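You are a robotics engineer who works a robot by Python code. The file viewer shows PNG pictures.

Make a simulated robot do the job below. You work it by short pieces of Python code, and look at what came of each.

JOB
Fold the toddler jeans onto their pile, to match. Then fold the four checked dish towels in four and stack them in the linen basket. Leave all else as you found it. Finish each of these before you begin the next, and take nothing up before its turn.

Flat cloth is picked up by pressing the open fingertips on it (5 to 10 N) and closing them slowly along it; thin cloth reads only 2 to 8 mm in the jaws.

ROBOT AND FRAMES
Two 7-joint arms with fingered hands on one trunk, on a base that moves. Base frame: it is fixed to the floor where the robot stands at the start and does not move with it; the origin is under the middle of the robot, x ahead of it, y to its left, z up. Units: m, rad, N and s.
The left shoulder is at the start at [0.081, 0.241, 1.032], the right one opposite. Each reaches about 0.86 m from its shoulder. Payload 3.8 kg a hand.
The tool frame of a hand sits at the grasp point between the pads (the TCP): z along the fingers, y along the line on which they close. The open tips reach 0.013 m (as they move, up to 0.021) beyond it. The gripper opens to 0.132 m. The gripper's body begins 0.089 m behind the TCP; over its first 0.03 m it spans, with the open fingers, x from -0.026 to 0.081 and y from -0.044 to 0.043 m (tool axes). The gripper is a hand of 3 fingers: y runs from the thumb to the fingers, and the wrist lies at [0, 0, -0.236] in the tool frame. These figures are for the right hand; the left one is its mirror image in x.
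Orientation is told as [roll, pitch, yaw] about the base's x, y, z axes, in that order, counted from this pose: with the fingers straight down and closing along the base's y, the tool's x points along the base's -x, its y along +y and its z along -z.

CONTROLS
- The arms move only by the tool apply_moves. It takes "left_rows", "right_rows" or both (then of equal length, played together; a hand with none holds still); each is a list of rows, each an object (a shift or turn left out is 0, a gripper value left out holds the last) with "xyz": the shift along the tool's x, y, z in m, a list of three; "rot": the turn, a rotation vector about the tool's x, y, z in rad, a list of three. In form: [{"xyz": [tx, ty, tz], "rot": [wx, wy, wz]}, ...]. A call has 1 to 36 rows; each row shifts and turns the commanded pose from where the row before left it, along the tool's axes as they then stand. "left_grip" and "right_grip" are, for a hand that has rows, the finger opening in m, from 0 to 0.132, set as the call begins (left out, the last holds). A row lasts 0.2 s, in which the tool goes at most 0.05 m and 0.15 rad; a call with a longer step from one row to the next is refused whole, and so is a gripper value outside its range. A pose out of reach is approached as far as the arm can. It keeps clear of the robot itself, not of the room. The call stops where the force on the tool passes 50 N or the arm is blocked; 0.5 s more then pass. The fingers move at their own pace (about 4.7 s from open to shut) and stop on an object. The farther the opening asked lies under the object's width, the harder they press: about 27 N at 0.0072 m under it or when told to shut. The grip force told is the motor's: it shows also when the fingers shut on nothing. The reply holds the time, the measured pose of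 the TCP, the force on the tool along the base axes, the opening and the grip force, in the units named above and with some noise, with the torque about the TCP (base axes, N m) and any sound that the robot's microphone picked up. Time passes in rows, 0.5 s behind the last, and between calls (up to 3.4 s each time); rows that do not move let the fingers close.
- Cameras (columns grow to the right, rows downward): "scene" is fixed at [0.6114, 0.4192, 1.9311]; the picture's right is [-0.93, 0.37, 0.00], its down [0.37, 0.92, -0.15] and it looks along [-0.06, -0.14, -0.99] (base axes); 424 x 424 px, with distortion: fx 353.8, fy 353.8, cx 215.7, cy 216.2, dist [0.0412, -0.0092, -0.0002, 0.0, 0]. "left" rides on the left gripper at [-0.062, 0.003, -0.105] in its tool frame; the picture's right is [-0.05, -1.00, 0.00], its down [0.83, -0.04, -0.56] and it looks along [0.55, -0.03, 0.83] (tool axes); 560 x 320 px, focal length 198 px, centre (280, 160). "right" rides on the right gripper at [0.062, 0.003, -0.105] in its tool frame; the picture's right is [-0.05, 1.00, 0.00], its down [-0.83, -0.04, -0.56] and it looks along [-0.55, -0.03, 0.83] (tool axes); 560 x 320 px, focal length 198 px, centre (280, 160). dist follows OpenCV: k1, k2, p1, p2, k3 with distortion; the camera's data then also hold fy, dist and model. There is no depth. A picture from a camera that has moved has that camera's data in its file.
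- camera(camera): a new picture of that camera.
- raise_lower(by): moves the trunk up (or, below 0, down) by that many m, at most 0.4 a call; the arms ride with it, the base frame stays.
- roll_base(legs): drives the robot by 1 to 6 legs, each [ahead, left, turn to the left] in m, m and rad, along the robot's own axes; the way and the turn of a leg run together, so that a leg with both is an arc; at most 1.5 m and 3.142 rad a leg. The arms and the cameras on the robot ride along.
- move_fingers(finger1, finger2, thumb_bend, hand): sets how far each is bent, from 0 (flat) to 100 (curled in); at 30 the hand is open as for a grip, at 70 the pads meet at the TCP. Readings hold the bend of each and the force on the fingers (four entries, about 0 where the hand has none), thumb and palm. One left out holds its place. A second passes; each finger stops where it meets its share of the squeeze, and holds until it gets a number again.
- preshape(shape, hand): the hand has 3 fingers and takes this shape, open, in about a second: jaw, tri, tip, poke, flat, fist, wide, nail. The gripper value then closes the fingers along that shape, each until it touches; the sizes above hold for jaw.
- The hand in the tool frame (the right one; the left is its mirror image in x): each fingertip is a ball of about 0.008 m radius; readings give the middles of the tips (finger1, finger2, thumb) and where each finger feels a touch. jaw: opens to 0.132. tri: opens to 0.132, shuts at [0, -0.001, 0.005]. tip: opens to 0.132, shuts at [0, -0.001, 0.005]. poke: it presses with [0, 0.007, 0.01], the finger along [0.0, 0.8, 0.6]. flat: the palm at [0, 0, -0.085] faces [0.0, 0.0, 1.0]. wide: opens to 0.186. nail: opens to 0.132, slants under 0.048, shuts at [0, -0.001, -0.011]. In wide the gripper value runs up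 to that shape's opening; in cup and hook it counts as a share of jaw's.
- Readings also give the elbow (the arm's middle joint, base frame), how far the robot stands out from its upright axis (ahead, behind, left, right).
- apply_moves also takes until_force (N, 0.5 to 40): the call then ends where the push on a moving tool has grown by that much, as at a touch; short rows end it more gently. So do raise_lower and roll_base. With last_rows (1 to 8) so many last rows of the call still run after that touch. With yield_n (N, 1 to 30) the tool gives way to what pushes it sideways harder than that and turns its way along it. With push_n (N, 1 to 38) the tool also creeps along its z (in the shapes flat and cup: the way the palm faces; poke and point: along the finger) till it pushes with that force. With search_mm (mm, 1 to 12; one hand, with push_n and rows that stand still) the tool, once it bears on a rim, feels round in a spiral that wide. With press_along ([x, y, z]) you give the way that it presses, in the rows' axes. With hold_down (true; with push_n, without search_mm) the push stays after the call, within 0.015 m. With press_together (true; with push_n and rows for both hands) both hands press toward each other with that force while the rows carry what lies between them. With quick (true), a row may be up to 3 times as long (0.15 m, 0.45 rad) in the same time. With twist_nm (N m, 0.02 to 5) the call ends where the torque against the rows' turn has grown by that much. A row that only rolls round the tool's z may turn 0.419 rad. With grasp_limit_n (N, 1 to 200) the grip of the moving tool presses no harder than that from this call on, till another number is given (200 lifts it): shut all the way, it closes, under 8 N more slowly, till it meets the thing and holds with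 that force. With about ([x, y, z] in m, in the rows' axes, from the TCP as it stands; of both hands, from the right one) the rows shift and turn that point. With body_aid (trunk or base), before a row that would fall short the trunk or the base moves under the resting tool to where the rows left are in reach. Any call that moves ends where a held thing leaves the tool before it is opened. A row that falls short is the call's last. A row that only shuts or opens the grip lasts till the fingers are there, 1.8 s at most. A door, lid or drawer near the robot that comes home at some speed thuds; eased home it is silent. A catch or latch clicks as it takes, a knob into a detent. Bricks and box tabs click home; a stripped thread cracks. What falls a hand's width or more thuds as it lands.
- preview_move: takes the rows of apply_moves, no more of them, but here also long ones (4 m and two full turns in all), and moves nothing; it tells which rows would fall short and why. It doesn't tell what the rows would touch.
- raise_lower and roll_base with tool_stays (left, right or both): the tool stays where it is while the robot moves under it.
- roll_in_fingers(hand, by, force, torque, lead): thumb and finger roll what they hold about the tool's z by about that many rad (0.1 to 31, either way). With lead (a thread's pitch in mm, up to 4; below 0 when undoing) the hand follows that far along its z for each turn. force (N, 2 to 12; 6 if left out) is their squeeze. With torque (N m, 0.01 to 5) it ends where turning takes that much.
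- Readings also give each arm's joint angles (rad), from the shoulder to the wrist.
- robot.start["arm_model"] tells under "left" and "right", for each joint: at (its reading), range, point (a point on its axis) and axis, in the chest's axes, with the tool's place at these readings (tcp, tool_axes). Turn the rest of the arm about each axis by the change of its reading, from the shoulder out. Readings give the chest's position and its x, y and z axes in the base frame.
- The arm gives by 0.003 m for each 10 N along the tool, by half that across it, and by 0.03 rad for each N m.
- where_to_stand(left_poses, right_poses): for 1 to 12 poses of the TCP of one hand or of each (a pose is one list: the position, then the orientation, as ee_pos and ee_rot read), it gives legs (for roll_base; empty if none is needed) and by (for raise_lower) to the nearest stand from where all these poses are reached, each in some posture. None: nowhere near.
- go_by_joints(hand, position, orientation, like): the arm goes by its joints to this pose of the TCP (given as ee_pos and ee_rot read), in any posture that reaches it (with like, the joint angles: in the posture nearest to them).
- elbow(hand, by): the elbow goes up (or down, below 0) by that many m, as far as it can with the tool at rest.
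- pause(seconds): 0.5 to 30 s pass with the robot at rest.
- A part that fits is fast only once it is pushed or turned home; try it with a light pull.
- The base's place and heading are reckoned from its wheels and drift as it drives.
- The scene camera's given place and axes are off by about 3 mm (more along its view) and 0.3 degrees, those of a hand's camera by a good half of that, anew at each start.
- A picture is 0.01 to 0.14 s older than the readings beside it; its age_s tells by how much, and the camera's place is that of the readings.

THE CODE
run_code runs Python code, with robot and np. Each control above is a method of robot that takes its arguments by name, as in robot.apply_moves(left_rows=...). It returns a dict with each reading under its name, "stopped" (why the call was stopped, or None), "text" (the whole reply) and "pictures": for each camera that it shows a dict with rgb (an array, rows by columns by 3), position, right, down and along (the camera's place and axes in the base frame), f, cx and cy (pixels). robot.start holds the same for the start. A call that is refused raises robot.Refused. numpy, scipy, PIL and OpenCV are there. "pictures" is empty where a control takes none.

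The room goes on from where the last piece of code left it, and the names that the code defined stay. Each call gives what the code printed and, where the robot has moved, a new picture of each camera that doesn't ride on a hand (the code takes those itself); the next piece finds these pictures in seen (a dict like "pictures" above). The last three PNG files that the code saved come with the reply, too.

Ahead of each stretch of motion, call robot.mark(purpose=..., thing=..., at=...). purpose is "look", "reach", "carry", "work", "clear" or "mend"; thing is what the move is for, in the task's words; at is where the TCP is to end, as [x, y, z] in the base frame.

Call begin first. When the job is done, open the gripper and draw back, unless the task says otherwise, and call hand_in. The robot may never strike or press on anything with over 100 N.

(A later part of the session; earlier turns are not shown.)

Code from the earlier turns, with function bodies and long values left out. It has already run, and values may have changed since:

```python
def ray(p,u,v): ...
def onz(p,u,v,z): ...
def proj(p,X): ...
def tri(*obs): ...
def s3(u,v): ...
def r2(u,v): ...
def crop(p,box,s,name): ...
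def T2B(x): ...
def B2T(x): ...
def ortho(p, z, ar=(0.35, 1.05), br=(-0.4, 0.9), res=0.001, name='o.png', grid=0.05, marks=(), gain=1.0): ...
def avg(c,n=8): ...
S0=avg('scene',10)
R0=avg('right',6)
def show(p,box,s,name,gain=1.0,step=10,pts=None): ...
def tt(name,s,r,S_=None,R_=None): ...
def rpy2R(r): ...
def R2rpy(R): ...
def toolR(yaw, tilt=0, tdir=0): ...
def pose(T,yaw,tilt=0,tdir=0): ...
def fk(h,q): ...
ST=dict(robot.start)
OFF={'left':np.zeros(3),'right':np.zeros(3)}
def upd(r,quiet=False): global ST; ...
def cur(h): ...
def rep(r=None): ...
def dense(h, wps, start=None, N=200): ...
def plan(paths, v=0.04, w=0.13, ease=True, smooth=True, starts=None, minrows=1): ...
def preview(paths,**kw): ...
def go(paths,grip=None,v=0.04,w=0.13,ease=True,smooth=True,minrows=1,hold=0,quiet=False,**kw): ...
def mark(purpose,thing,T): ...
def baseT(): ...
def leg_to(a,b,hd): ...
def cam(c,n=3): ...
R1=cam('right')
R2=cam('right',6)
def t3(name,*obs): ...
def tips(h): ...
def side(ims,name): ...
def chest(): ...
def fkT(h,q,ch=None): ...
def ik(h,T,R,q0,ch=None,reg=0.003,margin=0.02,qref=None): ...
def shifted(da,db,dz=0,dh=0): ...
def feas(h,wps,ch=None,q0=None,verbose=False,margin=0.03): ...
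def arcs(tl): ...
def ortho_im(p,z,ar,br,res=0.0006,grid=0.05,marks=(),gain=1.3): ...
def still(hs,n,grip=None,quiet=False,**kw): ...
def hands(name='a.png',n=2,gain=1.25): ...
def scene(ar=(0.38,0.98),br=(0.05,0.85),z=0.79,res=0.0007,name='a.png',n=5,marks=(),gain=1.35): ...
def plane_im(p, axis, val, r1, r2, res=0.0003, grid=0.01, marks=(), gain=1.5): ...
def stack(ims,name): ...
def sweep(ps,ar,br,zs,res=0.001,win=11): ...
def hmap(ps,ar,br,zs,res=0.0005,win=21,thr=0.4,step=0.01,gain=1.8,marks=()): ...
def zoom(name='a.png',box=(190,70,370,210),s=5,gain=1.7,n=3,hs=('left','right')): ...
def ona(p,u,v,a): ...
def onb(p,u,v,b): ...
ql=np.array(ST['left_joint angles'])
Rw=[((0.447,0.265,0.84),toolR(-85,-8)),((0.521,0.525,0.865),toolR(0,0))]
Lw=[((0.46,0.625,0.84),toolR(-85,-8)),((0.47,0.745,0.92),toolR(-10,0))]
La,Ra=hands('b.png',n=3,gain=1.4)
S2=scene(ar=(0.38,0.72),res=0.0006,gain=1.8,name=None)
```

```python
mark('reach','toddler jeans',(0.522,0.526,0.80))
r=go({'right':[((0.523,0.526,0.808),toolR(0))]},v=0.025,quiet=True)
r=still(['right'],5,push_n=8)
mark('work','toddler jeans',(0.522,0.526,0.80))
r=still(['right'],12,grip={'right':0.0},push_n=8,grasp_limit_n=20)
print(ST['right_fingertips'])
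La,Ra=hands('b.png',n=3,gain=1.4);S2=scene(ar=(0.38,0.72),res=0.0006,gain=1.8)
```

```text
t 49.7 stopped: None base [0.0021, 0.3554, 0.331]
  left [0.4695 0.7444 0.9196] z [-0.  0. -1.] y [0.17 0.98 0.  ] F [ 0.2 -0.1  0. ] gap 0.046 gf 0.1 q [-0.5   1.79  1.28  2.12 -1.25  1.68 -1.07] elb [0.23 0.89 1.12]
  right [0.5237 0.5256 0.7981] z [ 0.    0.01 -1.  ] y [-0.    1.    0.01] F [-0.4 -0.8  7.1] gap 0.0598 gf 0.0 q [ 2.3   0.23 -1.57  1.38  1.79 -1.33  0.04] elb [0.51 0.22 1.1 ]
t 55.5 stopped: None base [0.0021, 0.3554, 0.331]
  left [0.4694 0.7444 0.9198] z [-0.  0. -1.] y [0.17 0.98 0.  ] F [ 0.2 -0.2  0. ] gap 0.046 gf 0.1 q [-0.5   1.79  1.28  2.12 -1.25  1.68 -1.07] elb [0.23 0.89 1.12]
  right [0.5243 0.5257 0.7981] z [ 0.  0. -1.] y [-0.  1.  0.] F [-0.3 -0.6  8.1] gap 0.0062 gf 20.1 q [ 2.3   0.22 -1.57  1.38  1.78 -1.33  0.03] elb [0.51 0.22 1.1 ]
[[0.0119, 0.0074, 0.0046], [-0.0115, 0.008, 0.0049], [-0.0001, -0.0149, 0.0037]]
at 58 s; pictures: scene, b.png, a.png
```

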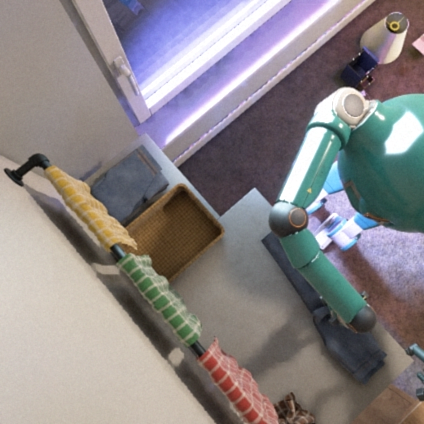

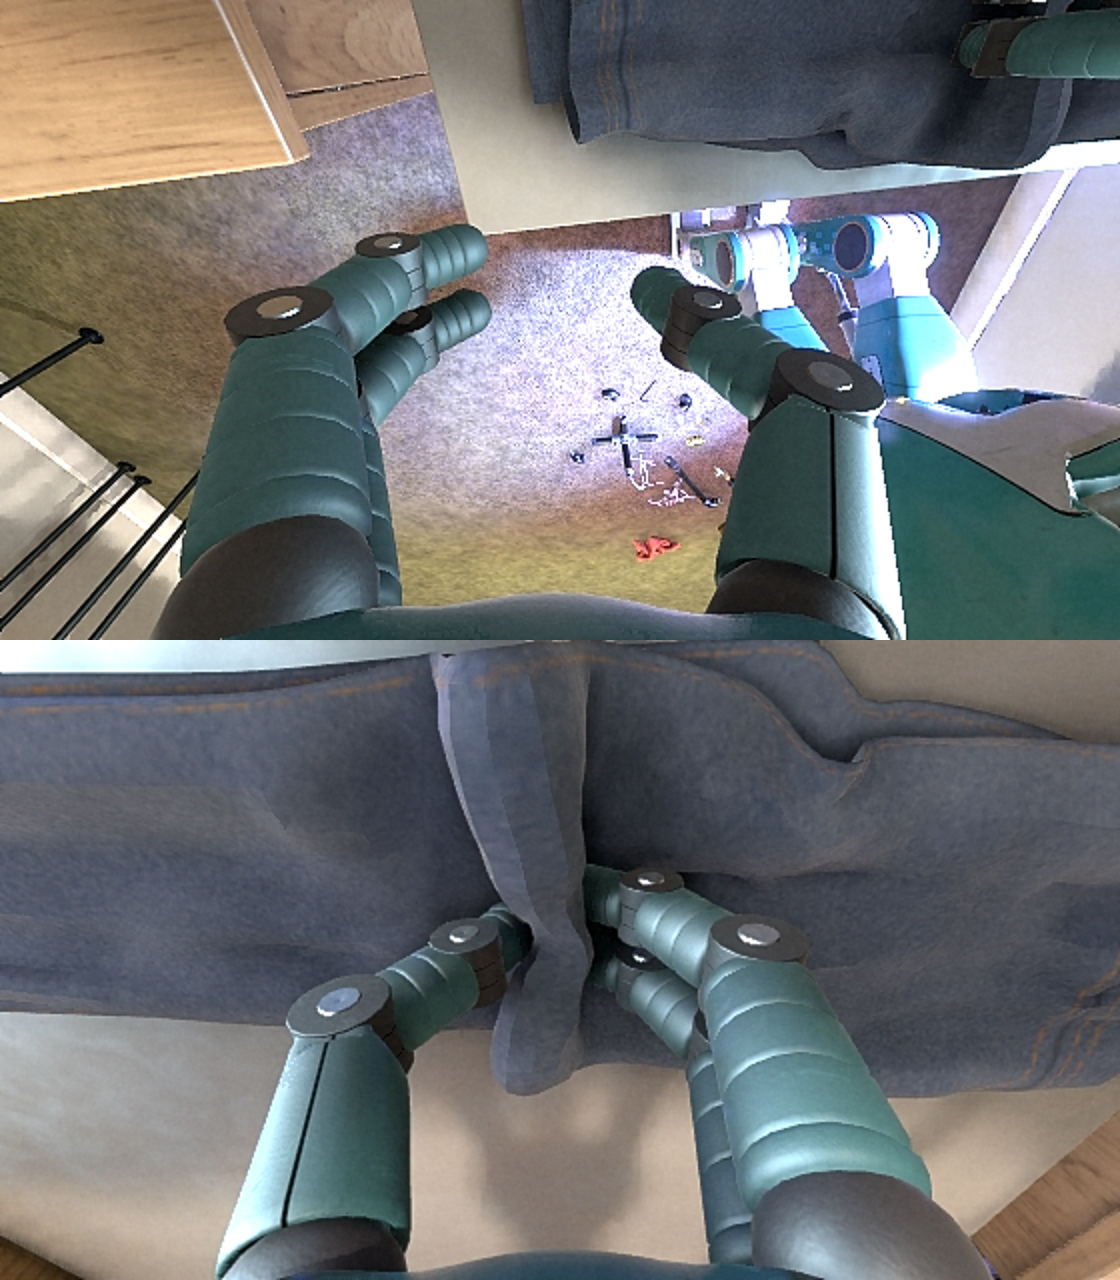

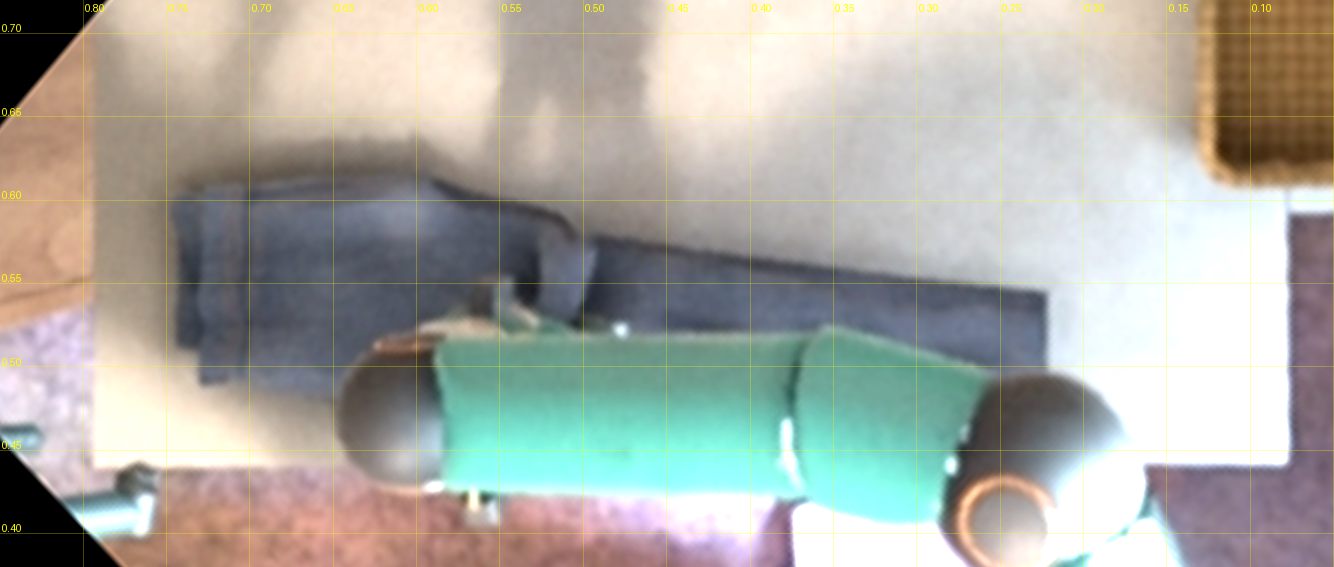

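```python
lay=[((0.62,0.10,1.20),toolR(70,30)),((0.755,-0.195,1.16),toolR(90,30)),((0.63,-0.195,1.03),toolR(90,25)),((0.82,-0.195,0.87),toolR(90,40)),((0.86,-0.195,0.86),toolR(90,45))]
lift=[((0.524,0.52,0.90),toolR(0,0)),((0.54,0.47,1.03),toolR(5,10)),((0.56,0.38,1.15),toolR(30,25)),((0.60,0.20,1.20),toolR(70,30))]
e,q=feas('right',lift,verbose=True);print(e)
for da,db in [(0.04,-0.15),(0.06,-0.22),(0.08,-0.18)]:
    print(da,db);print(feas('right',lay,shifted(da,db),q0=q,verbose=True)[0])
_=preview({'right':lift},v=0.03,w=0.1)
```

```text
[0.524 0.52  0.9  ] [ 2.44  0.29 -1.46  1.36  1.91 -1.49 -0.01] 0.0 [0.5  0.21 1.15]
    [0.54 0.47 1.03] [ 2.62  0.49 -1.36  1.46  1.94 -1.64 -0.1 ] 0.0 [0.48 0.16 1.23]
    [0.56 0.38 1.15] [ 2.76  0.75 -1.27  1.59  1.85 -1.79 -0.62] 0.0 [0.45 0.08 1.28]
    [0.6 0.2 1.2] [ 2.69  1.2  -1.18  1.71  1.78 -1.88 -1.65] 0.0 [ 0.41 -0.06  1.25]
0.0
0.04 -0.15
    [0.62 0.1  1.2 ] [ 2.73  1.08 -1.18  1.71  1.81 -1.89 -1.52] 0.0 [ 0.46 -0.17  1.26]
    [ 0.755 -0.195  1.16 ] [ 2.49  1.51 -1.29  1.32  1.64 -1.69 -2.77] 0.0 [ 0.41 -0.29  1.19]
    [ 0.63  -0.195  1.03 ] [ 2.39  1.96 -1.4   2.02  1.75 -1.52 -2.54] 0.0 [ 0.29 -0.35  1.14]
    [ 0.82  -0.195  0.87 ] [ 1.97  1.61 -1.57  1.7   1.31 -0.77 -2.41] 0.0 [ 0.4  -0.32  1.11]
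    [ 0.86  -0.195  0.86 ] [ 1.92  1.52 -1.57  1.58  1.21 -0.66 -2.36] 0.0 [ 0.43 -0.31  1.1 ]
0.0
0.06 -0.22
    [0.62 0.1  1.2 ] [ 2.79  0.9  -1.2   1.65  1.82 -1.88 -1.39] 0.0 [ 0.49 -0.19  1.28]
    [ 0.755 -0.195  1.16 ] [ 2.53  1.48 -1.29  1.5   1.66 -1.71 -2.55] 0.0 [ 0.44 -0.35  1.2 ]
    [ 0.63  -0.195  1.03 ] [ 2.43  1.87 -1.36  2.18  1.77 -1.55 -2.29] 0.0 [ 0.34 -0.42  1.15]
    [ 0.82  -0.195  0.87 ] [ 1.99  1.56 -1.54  1.88  1.14 -0.89 -2.13] 0.0 [ 0.44 -0.39  1.11]
    [ 0.86  -0.195  0.86 ] [ 1.94  1.48 -1.54  1.77  1.01 -0.8  -2.08] 0.0 [ 0.46 -0.37  1.1 ]
0.0
0.08 -0.18
    [0.62 0.1  1.2 ] [ 2.79  1.03 -1.17  1.77  1.88 -1.9  -1.38] 0.0 [ 0.5  -0.19  1.28]
    [ 0.755 -0.195  1.16 ] [ 2.53  1.58 -1.29  1.53  1.68 -1.72 -2.62] 0.0 [ 0.43 -0.33  1.19]
    [ 0.63  -0.195  1.03 ] [ 2.45  2.01 -1.39  2.18  1.79 -1.56 -2.42] 0.0 [ 0.32 -0.39  1.14]
    [ 0.82  -0.195  0.87 ] [ 2.    1.67 -1.59  1.91  1.18 -0.82 -2.21] 0.0 [ 0.43 -0.36  1.12]
    [ 0.86  -0.195  0.86 ] [ 1.95  1.59 -1.59  1.81  1.05 -0.72 -2.14] 0.0 [ 0.45 -0.35  1.11]
0.0
22 rows: every row is in reach
right fingertips at the last pose, as now bent (base frame): [[0.509, 0.363, 1.188], [0.508, 0.387, 1.192], [0.527, 0.373, 1.201]]
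at 58 s; pictures: scene
```

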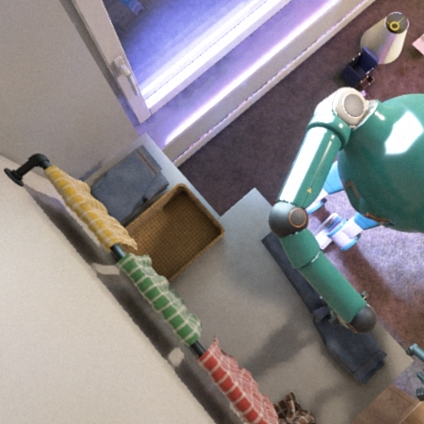

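```python
mark('carry','toddler jeans',(0.60,0.22,1.20))
lift=[((0.526,0.52,0.90),toolR(0,0)),((0.545,0.48,1.03),toolR(5,10)),((0.57,0.40,1.15),toolR(30,22)),((0.61,0.22,1.20),toolR(80,28))]
r=go({'right':lift},v=0.028,w=0.09,hold=3)
S2=avg('scene',5);show(S2,(150,130,400,380),4,'a.png',1.4,step=20);La,Ra=hands('b.png',n=2,gain=1.4)
```

```text
t 63.6 stopped: None base [0.0021, 0.3554, 0.331]
  left [0.4699 0.7445 0.9195] z [-0.  0. -1.] y [0.17 0.98 0.  ] F [-0.1  0.3  0.1] gap 0.046 gf 0.0 q [-0.5   1.79  1.28  2.12 -1.25  1.68 -1.07] elb [0.23 0.89 1.12]
  right [0.6102 0.2215 1.1979] z [ 0.47 -0.   -0.88] y [-0.87  0.17 -0.46] F [-0.1  0.3 -2.2] gap 0.0062 gf 20.2 q [ 2.67  1.12 -1.16  1.63  1.77 -1.91 -1.83] elb [ 0.43 -0.04  1.25]
at 65 s; pictures: scene, a.png, b.png
```

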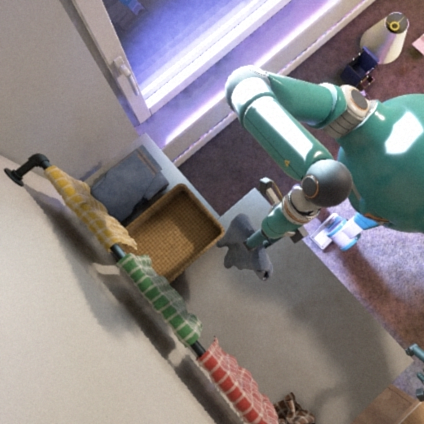

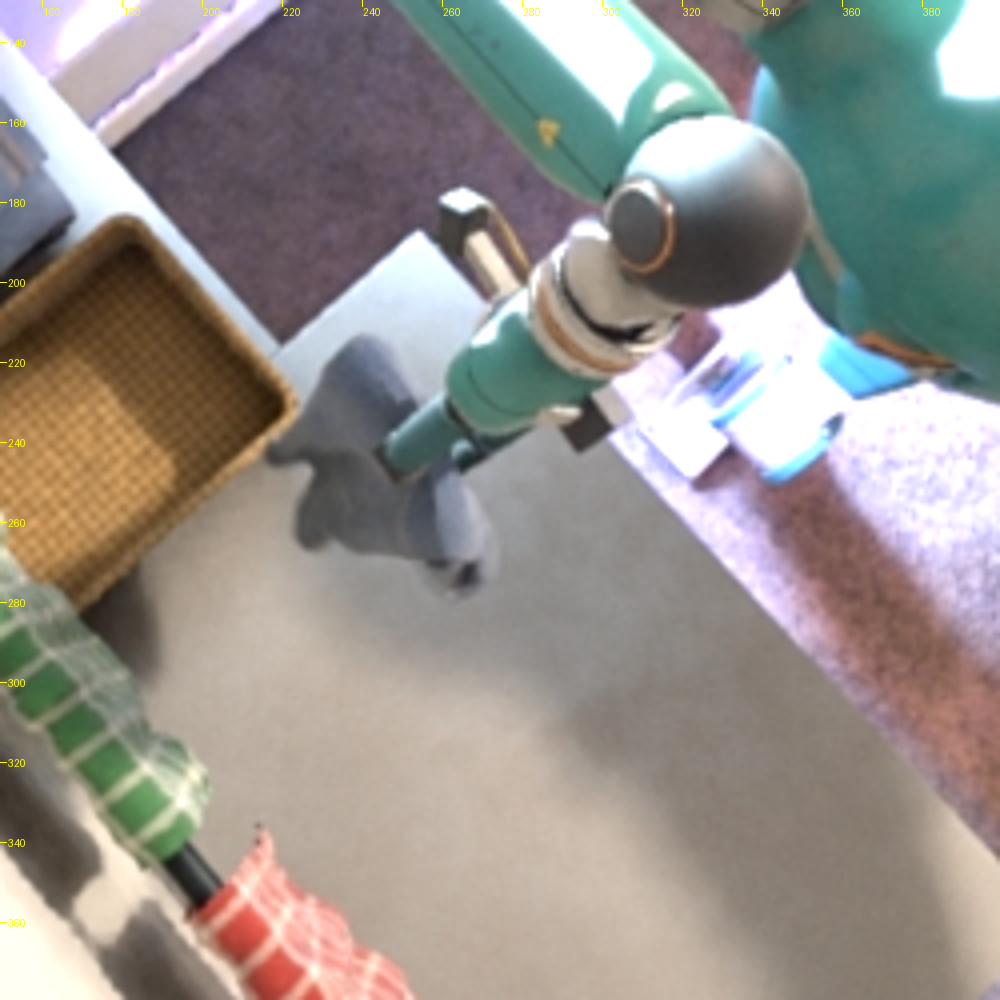

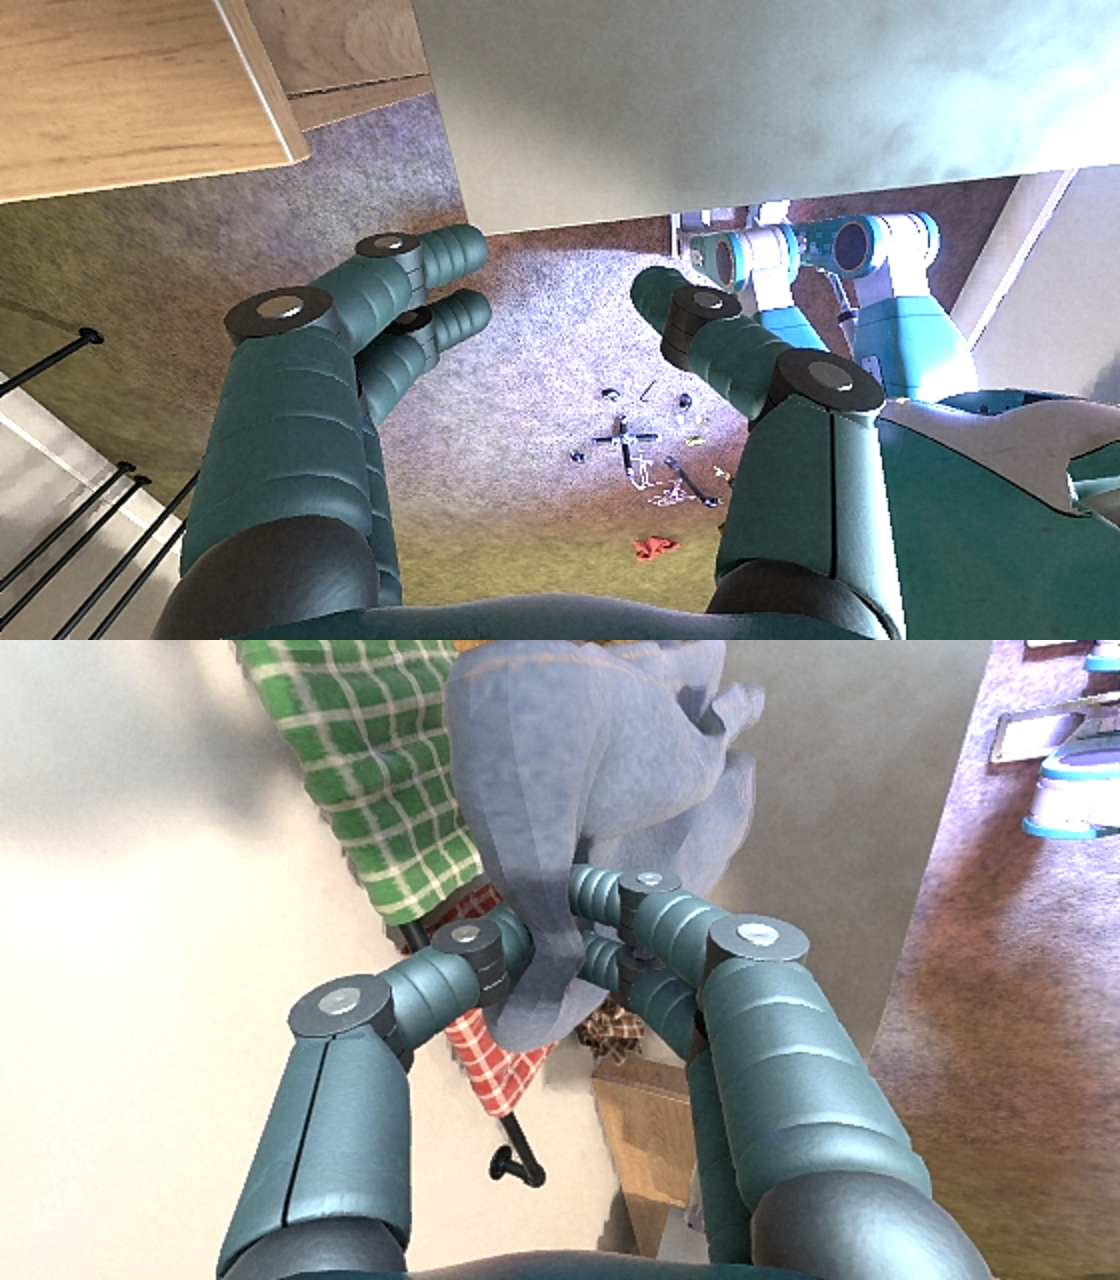

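```python
ql=np.array(ST['left_joint angles'])
def jpath(h,T,R,qg,reg=0.002):
    q1=np.array(ST[h+'_joint angles']);q2,e=ik(h,np.array(T)-OFF[h],R,np.array(qg),reg=reg)
    X=np.array([fkT(h,q1+(q2-q1)*t)[0] for t in np.linspace(0,1,21)])+OFF[h];print(T,q2.round(2),round(e,4),X.min(0).round(2),X.max(0).round(2),'elb',fkT(h,q2)[2][3].round(2));return q2
for T in [(0.56,0.56,1.0),(0.58,0.52,1.02)]:
    for R in [toolR(90,45,-50),toolR(110,45,-60)]:
        q2=jpath('left',T,R,[2.3,1.6,-1.7,2.1,-1.3,1.2,0.3])
```

```text
(0.56, 0.56, 1.0) [ 2.43  2.   -1.59  2.36 -1.18  0.86  0.87] 0.0 [0.47 0.56 0.91] [0.56 0.74 1.  ] elb [0.25 0.88 1.14]
(0.56, 0.56, 1.0) [ 2.41  1.98 -1.61  2.27 -0.98  0.88  1.06] 0.0 [0.47 0.56 0.91] [0.56 0.74 1.  ] elb [0.25 0.88 1.14]
(0.58, 0.52, 1.02) [ 2.46  1.83 -1.55  2.31 -1.24  0.86  1.04] 0.0 [0.47 0.52 0.91] [0.58 0.74 1.02] elb [0.3  0.87 1.15]
(0.58, 0.52, 1.02) [ 2.45  1.82 -1.59  2.22 -1.03  0.87  1.21] 0.0 [0.47 0.52 0.91] [0.58 0.74 1.02] elb [0.3  0.87 1.15]
at 65 s; pictures: none, as the robot has not moved
```

```python
def gbj(h,T,R,like=None):
    kw={} if like is None else {'like':[float(x) for x in like]}
    return upd(robot.go_by_joints(hand=h,position=[float(x) for x in T2B(np.array(T)-OFF[h])],orientation=[float(x) for x in R2rpy(R)],**kw))
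T=(0.60,0.52,1.02);R=toolR(110,48,-60);q2=jpath('left',T,R,[2.3,1.6,-1.7,2.1,-1.3,1.2,0.3])
mark('look','toddler jeans',T)
r=gbj('left',T,R,q2)
La=cam('left',3);show(La,(0,0,560,320),2,'a.png',1.3,step=20)
```

```text
(0.6, 0.52, 1.02) [ 2.42  1.81 -1.61  2.17 -1.    0.8   1.14] 0.0 [0.47 0.52 0.91] [0.6  0.74 1.02] elb [0.3  0.86 1.15]
t 71.4 stopped: None base [0.0021, 0.3554, 0.331]
  left [0.6003 0.5201 1.0204] z [ 0.37 -0.64 -0.67] y [-0.91 -0.39 -0.13] F [-0.1  0.4  0.1] gap 0.046 gf 0.1 q [ 2.35  1.81 -1.52  2.17 -1.    0.81  1.14] elb [0.31 0.87 1.15]
  right [0.6101 0.2216 1.1981] z [ 0.47 -0.   -0.88] y [-0.87  0.17 -0.46] F [ 0.1 -0.3 -2.1] gap 0.0062 gf 20.3 q [ 2.67  1.11 -1.16  1.63  1.77 -1.91 -1.83] elb [ 0.43 -0.03  1.25]
at 72 s; pictures: scene, a.png
```

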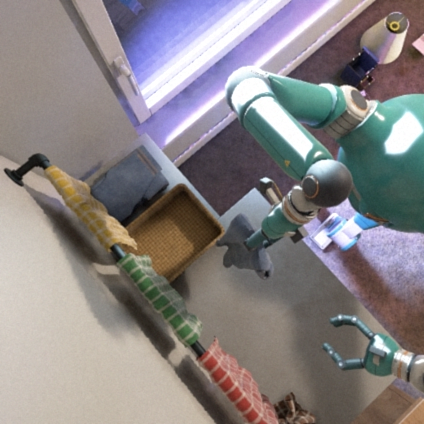

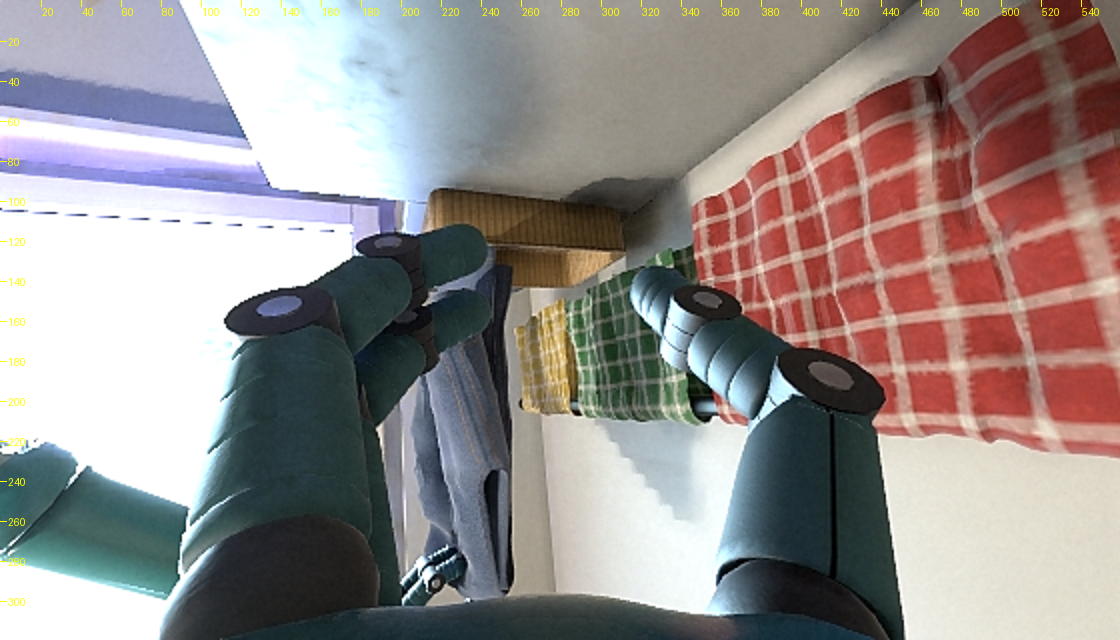

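```python
La=cam('left',6);S2=avg('scene',8);Ra=cam('right',4)
plane_im(La,'b',0.24,(0.45,0.80),(0.82,1.25),0.0005,grid=0.05,gain=1.5).save('a.png')
ortho_im(S2,0.95,(0.48,0.75),(0.08,0.38),0.0003,grid=0.02,gain=1.6,marks=[cur('right')[0]]).save('b.png')
show(Ra,(200,0,420,220),5,'c.png',1.3)
```

```text
at 72 s; pictures: a.png, b.png, c.png
```

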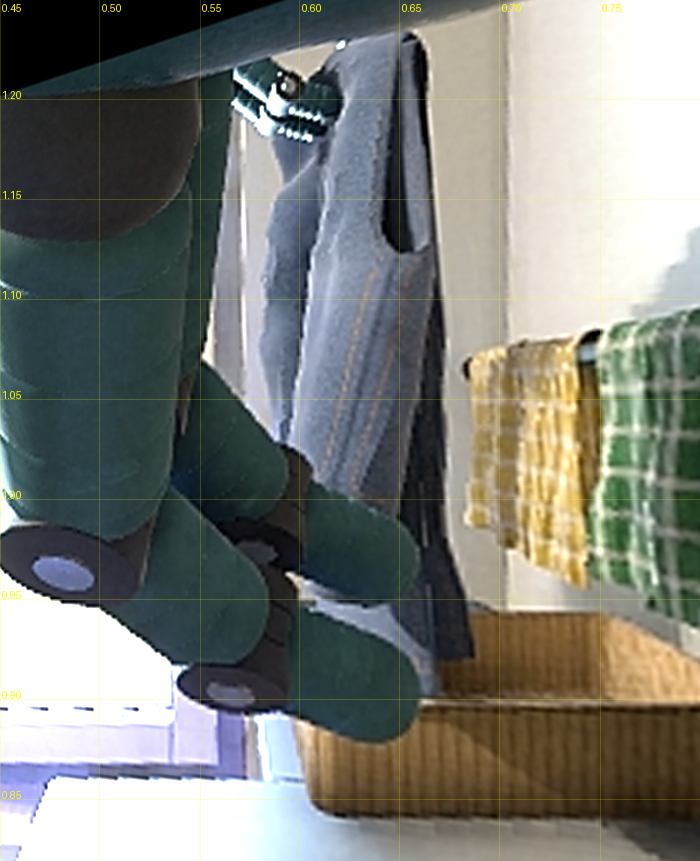

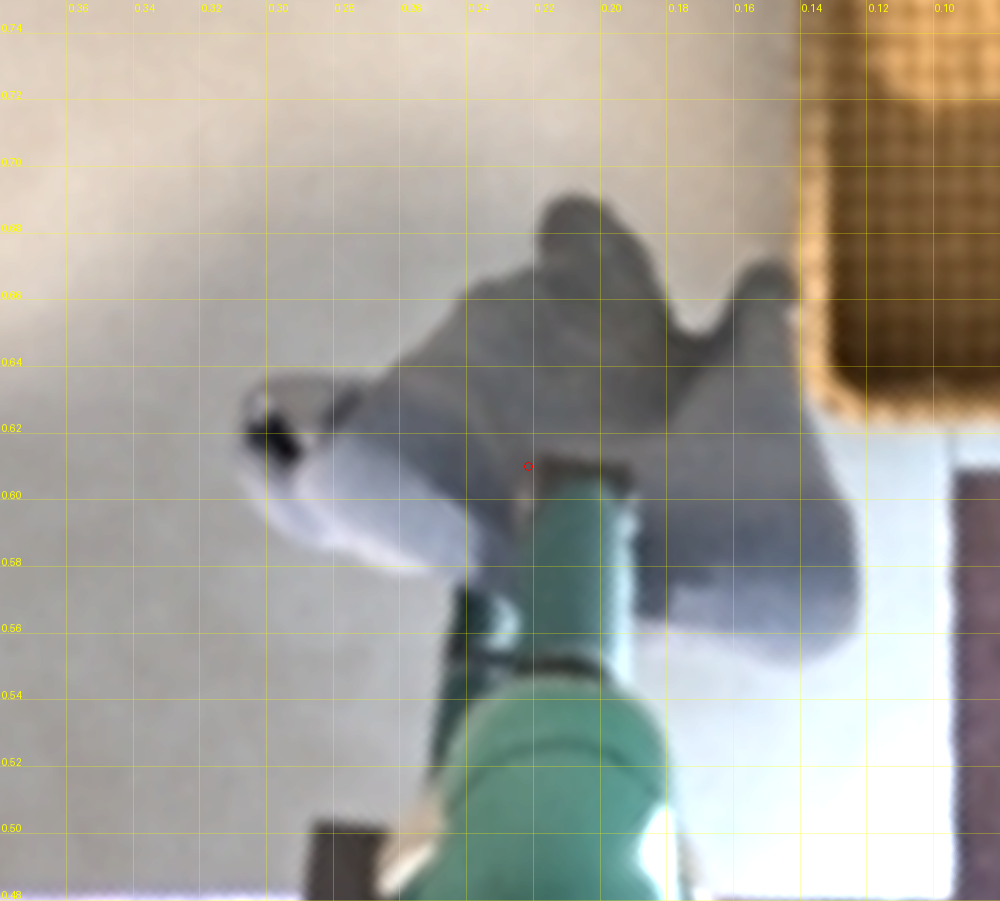

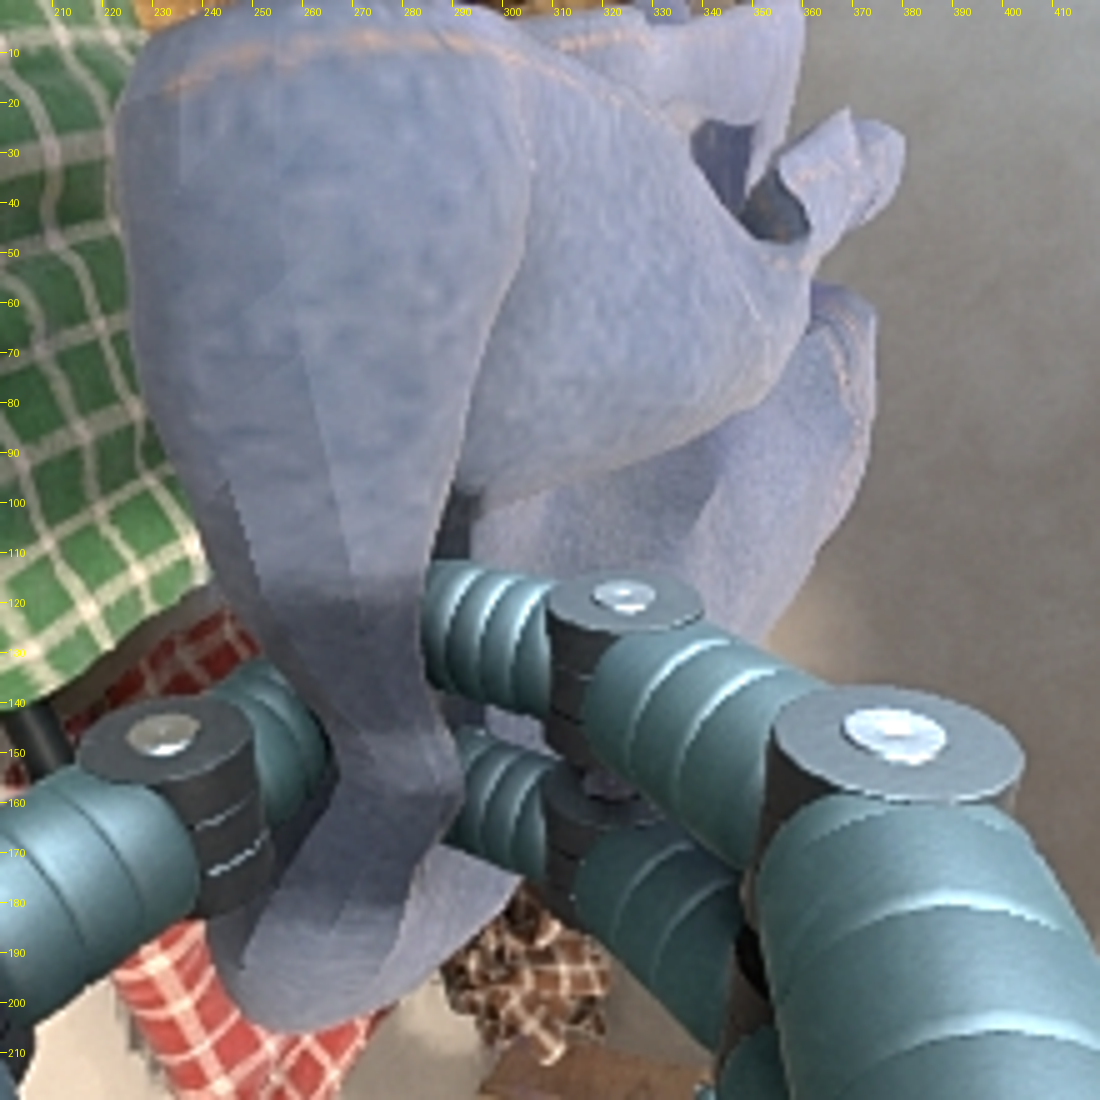

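```python
mark('carry','toddler jeans',(0.70,-0.204,1.14))
r=upd(robot.roll_base(legs=[[0.025,-0.125,0.0]]),True);print(baseT())
pa={'right':[((0.665,-0.08,1.20),toolR(88,28)),((0.695,-0.20,1.15),toolR(90,28))]}
pv=preview(pa,v=0.025)
if 'every row' in pv['text']:
    r=go(pa,v=0.025,hold=3)
    La=cam('left',4);S2=avg('scene',6);Ra=cam('right',3)
    side([plane_im(La,'b',-0.19,(0.52,0.95),(0.76,1.22),0.0007,grid=0.05,gain=1.5),ortho_im(S2,0.82,(0.5,0.95),(-0.40,0.0),0.0006,grid=0.05,gain=1.6)],'a.png')
    show(Ra,(0,0,560,320),2,'b.png',1.3,step=20)
```

```text
(np.float64(0.14018595341157694), np.float64(0.21116445834014583), np.float64(-0.0016125578789226158))
15 rows: every row is in reach
right fingertips at the last pose, as now bent (base frame): [[0.733, 0.011, 1.142], [0.726, 0.034, 1.142], [0.747, 0.029, 1.153]]
t 78.4 stopped: None base [0.064, 0.2449, 0.33]
  left [0.6242 0.3937 1.0201] z [ 0.37 -0.64 -0.67] y [-0.91 -0.39 -0.13] F [ 0.4  0.4 -0.1] gap 0.046 gf 0.1 q [ 2.35  1.81 -1.52  2.17 -1.01  0.81  1.14] elb [0.33 0.74 1.15]
  right [ 0.6953 -0.2007  1.1499] z [ 0.47  0.   -0.88] y [-0.88  0.   -0.47] F [-0.2 -0.  -2.2] gap 0.0062 gf 19.8 q [ 2.39  1.64 -1.15  1.43  1.66 -1.77 -2.78] elb [ 0.37 -0.29  1.17]
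at 79 s; pictures: scene, a.png, b.png
```

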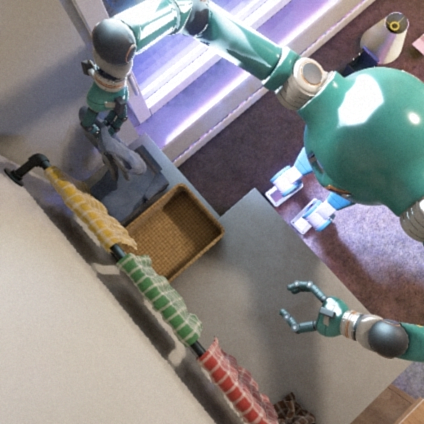

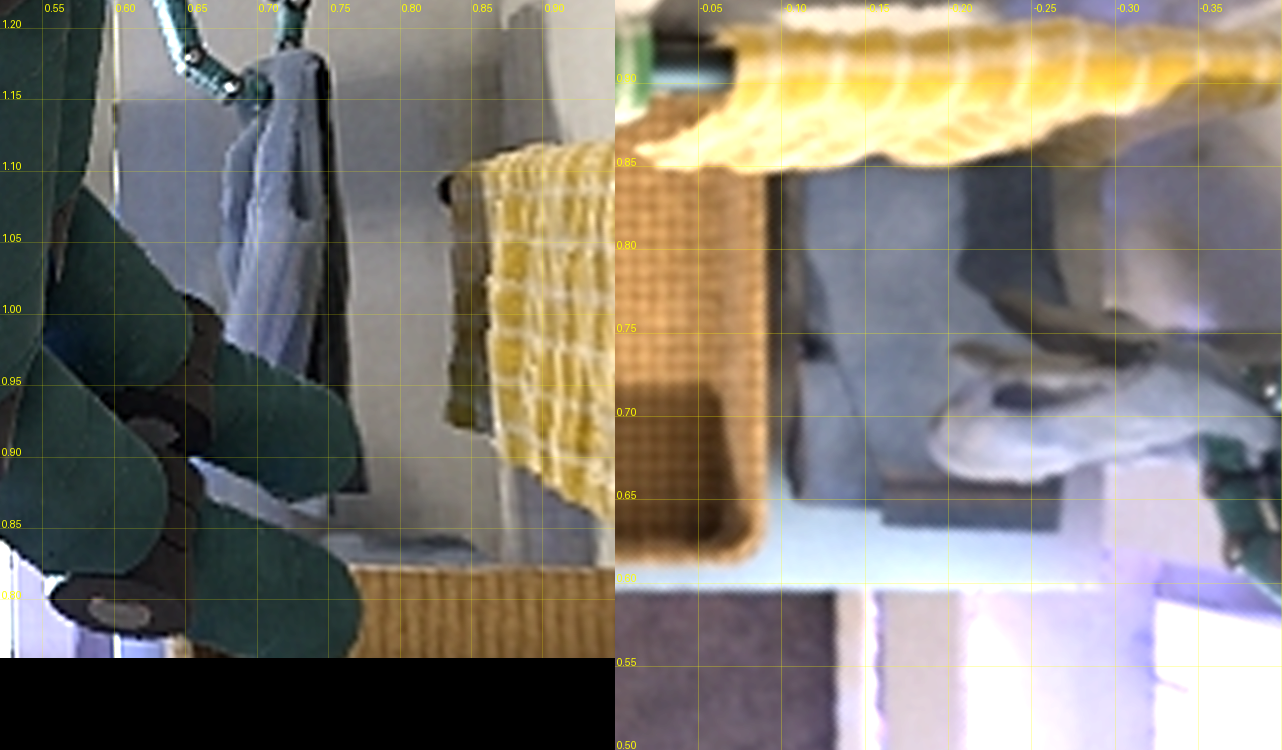

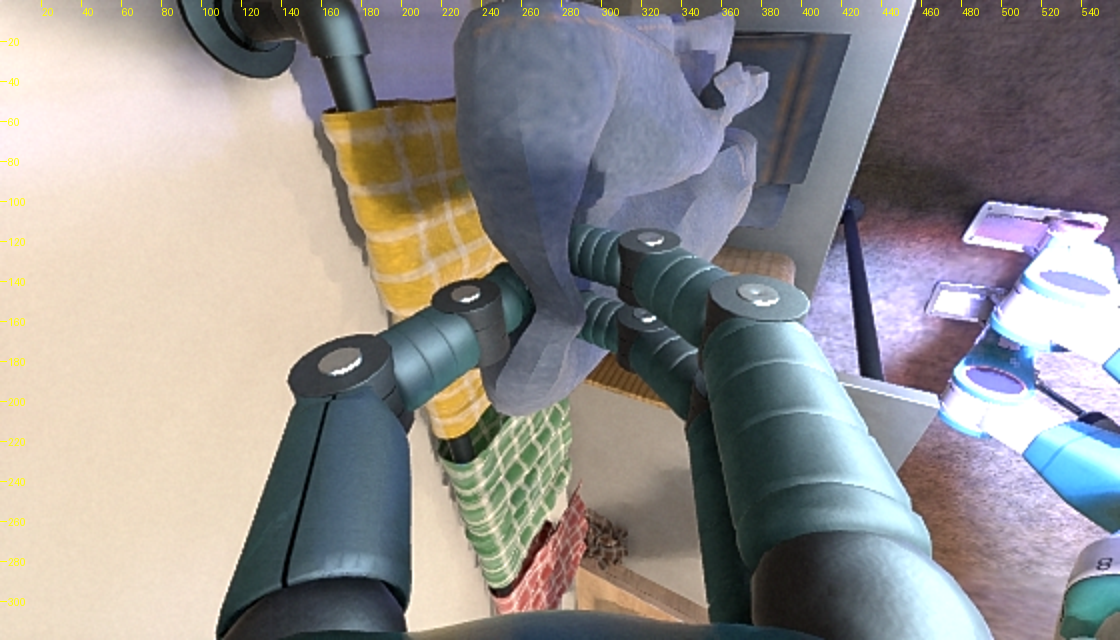

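```python
for nm,uv,z,ref in [('waistR',(424,17),0.814,(0.6302,-0.2683)),('waistL',(402,91.5),0.818,(0.636,-0.1618)),('c1',(468,202),0.777,(0.4385,0.0785))]:
    print(nm,B2T(onz(Ra,*uv,z)),ref)
print(t3('yellow top R',(Ra,163,57),(S0,45,171)))
```

```text
waistR [ 0.6242 -0.2637  0.814 ] (0.6302, -0.2683)
waistL [ 0.6255 -0.1548  0.818 ] (0.636, -0.1618)
c1 [0.4376 0.0813 0.777 ] (0.4385, 0.0785)
yellow top R [ 0.8685 -0.2464  1.0932] [0.005 0.005]
[ 0.8685 -0.2464  1.0932]
at 79 s; pictures: none, as the robot has not moved
```

```python
for h in OFF: OFF[h]=np.array([-0.001,0.010,0])
mark('carry','toddler jeans',(0.612,-0.202,1.005))
pa={'right':[((0.70,-0.202,1.115),toolR(90,28)),((0.665,-0.202,1.08),toolR(90,27)),((0.612,-0.202,1.025),toolR(90,25)),((0.605,-0.202,1.005),toolR(90,25))]}
pv=preview(pa,v=0.018)
def pilelook():
    La=cam('left',4);S2=avg('scene',6);Ra=cam('right',3)
    side([plane_im(La,'b',-0.19,(0.52,0.95),(0.76,1.12),0.0007,grid=0.05,gain=1.5),ortho_im(S2,0.83,(0.5,0.95),(-0.40,0.0),0.0006,grid=0.05,gain=1.6)],'a.png')
    show(Ra,(0,0,560,320),2,'b.png',1.3,step=20);return La,Ra,S2
if 'every row' in pv['text']:
    r=go(pa,v=0.018);La,Ra,S2=pilelook()
```

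```text
12 rows: every row is in reach
right fingertips at the last pose, as now bent (base frame): [[0.642, -0.016, 0.997], [0.634, 0.006, 0.997], [0.655, 0.001, 1.007]]
t 81.5 stopped: None base [0.064, 0.2449, 0.33]
  left [0.6291 0.3887 1.0203] z [ 0.37 -0.64 -0.67] y [-0.91 -0.39 -0.13] F [ 0.2  0.5 -0.1] gap 0.046 gf 0.0 q [ 2.35  1.81 -1.52  2.17 -1.    0.81  1.14] elb [0.33 0.74 1.15]
  right [ 0.6047 -0.2025  1.0052] z [ 0.42 -0.   -0.91] y [-0.91  0.   -0.42] F [-0.2  0.1 -1.3] gap 0.0064 gf 20.0 q [ 2.2   2.07 -1.3   2.06  1.76 -1.44 -2.62] elb [ 0.25 -0.33  1.14]
at 82 s; pictures: scene, a.png, b.png
```

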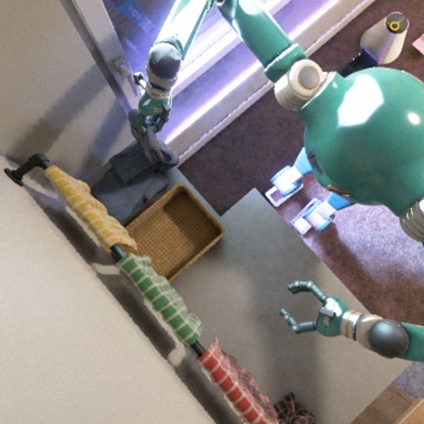

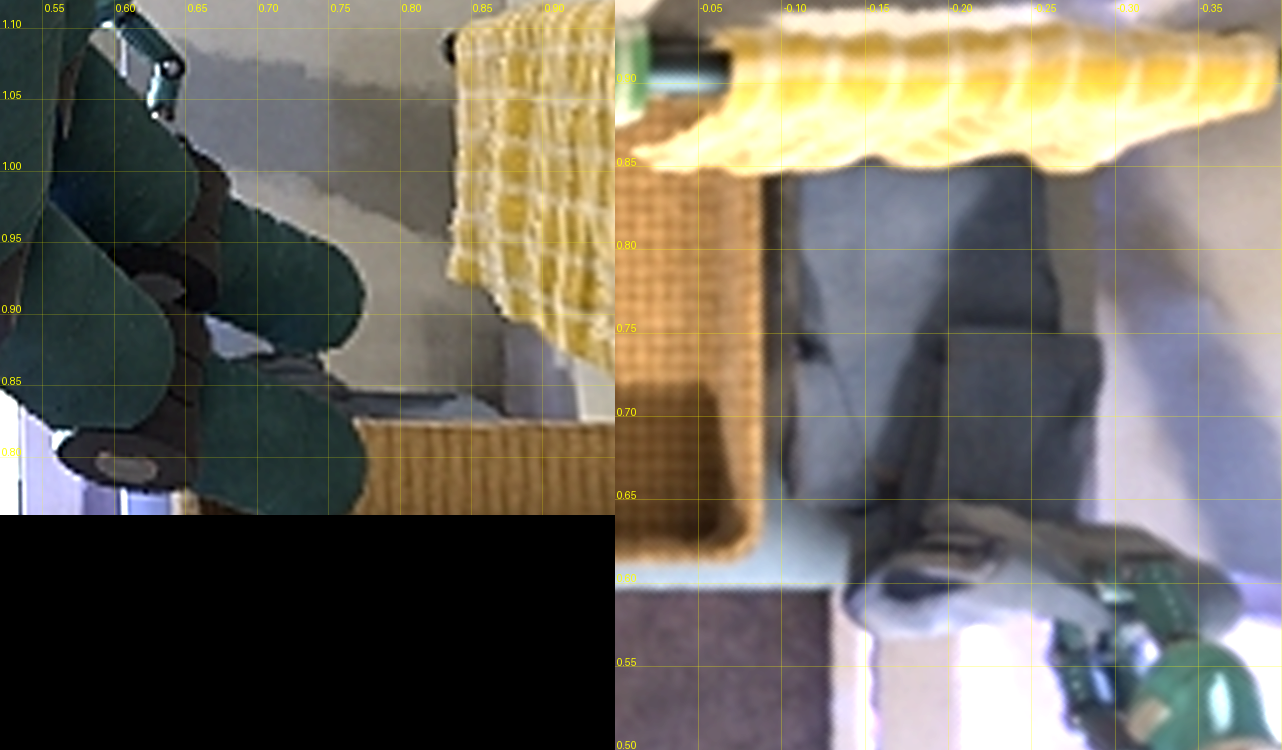

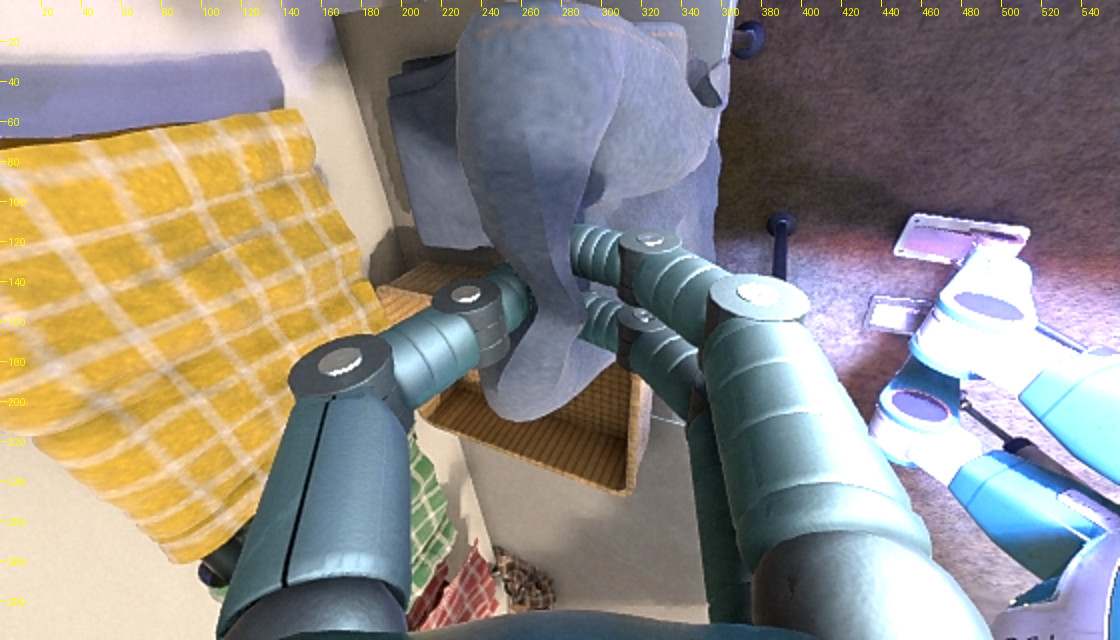

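```python
mark('carry','toddler jeans',(0.785,-0.196,0.885))
pa={'right':[((0.65,-0.198,0.992),toolR(90,26)),((0.72,-0.196,0.94),toolR(90,30)),((0.78,-0.196,0.888),toolR(90,34))]}
pv=preview(pa,v=0.018)
if 'every row' in pv['text']:
    r=go(pa,v=0.018);La,Ra,S2=pilelook()
```

```text
14 rows: every row is in reach
right fingertips at the last pose, as now bent (base frame): [[0.806, 0.048, 0.879], [0.798, 0.07, 0.879], [0.818, 0.064, 0.892]]
t 84.7 stopped: None base [0.064, 0.2449, 0.33]
  left [0.6292 0.3887 1.0201] z [ 0.37 -0.64 -0.67] y [-0.91 -0.39 -0.13] F [0.4 0.3 0. ] gap 0.046 gf 0.1 q [ 2.35  1.81 -1.52  2.17 -1.01  0.81  1.14] elb [0.33 0.74 1.15]
  right [ 0.7799 -0.1955  0.8876] z [ 0.56 -0.   -0.83] y [-0.83 -0.   -0.56] F [-0.7 -0.2 -1. ] gap 0.0066 gf 20.1 q [ 1.97  1.68 -1.48  1.7   1.47 -0.92 -2.56] elb [ 0.37 -0.31  1.12]
at 85 s; pictures: scene, a.png, b.png
```

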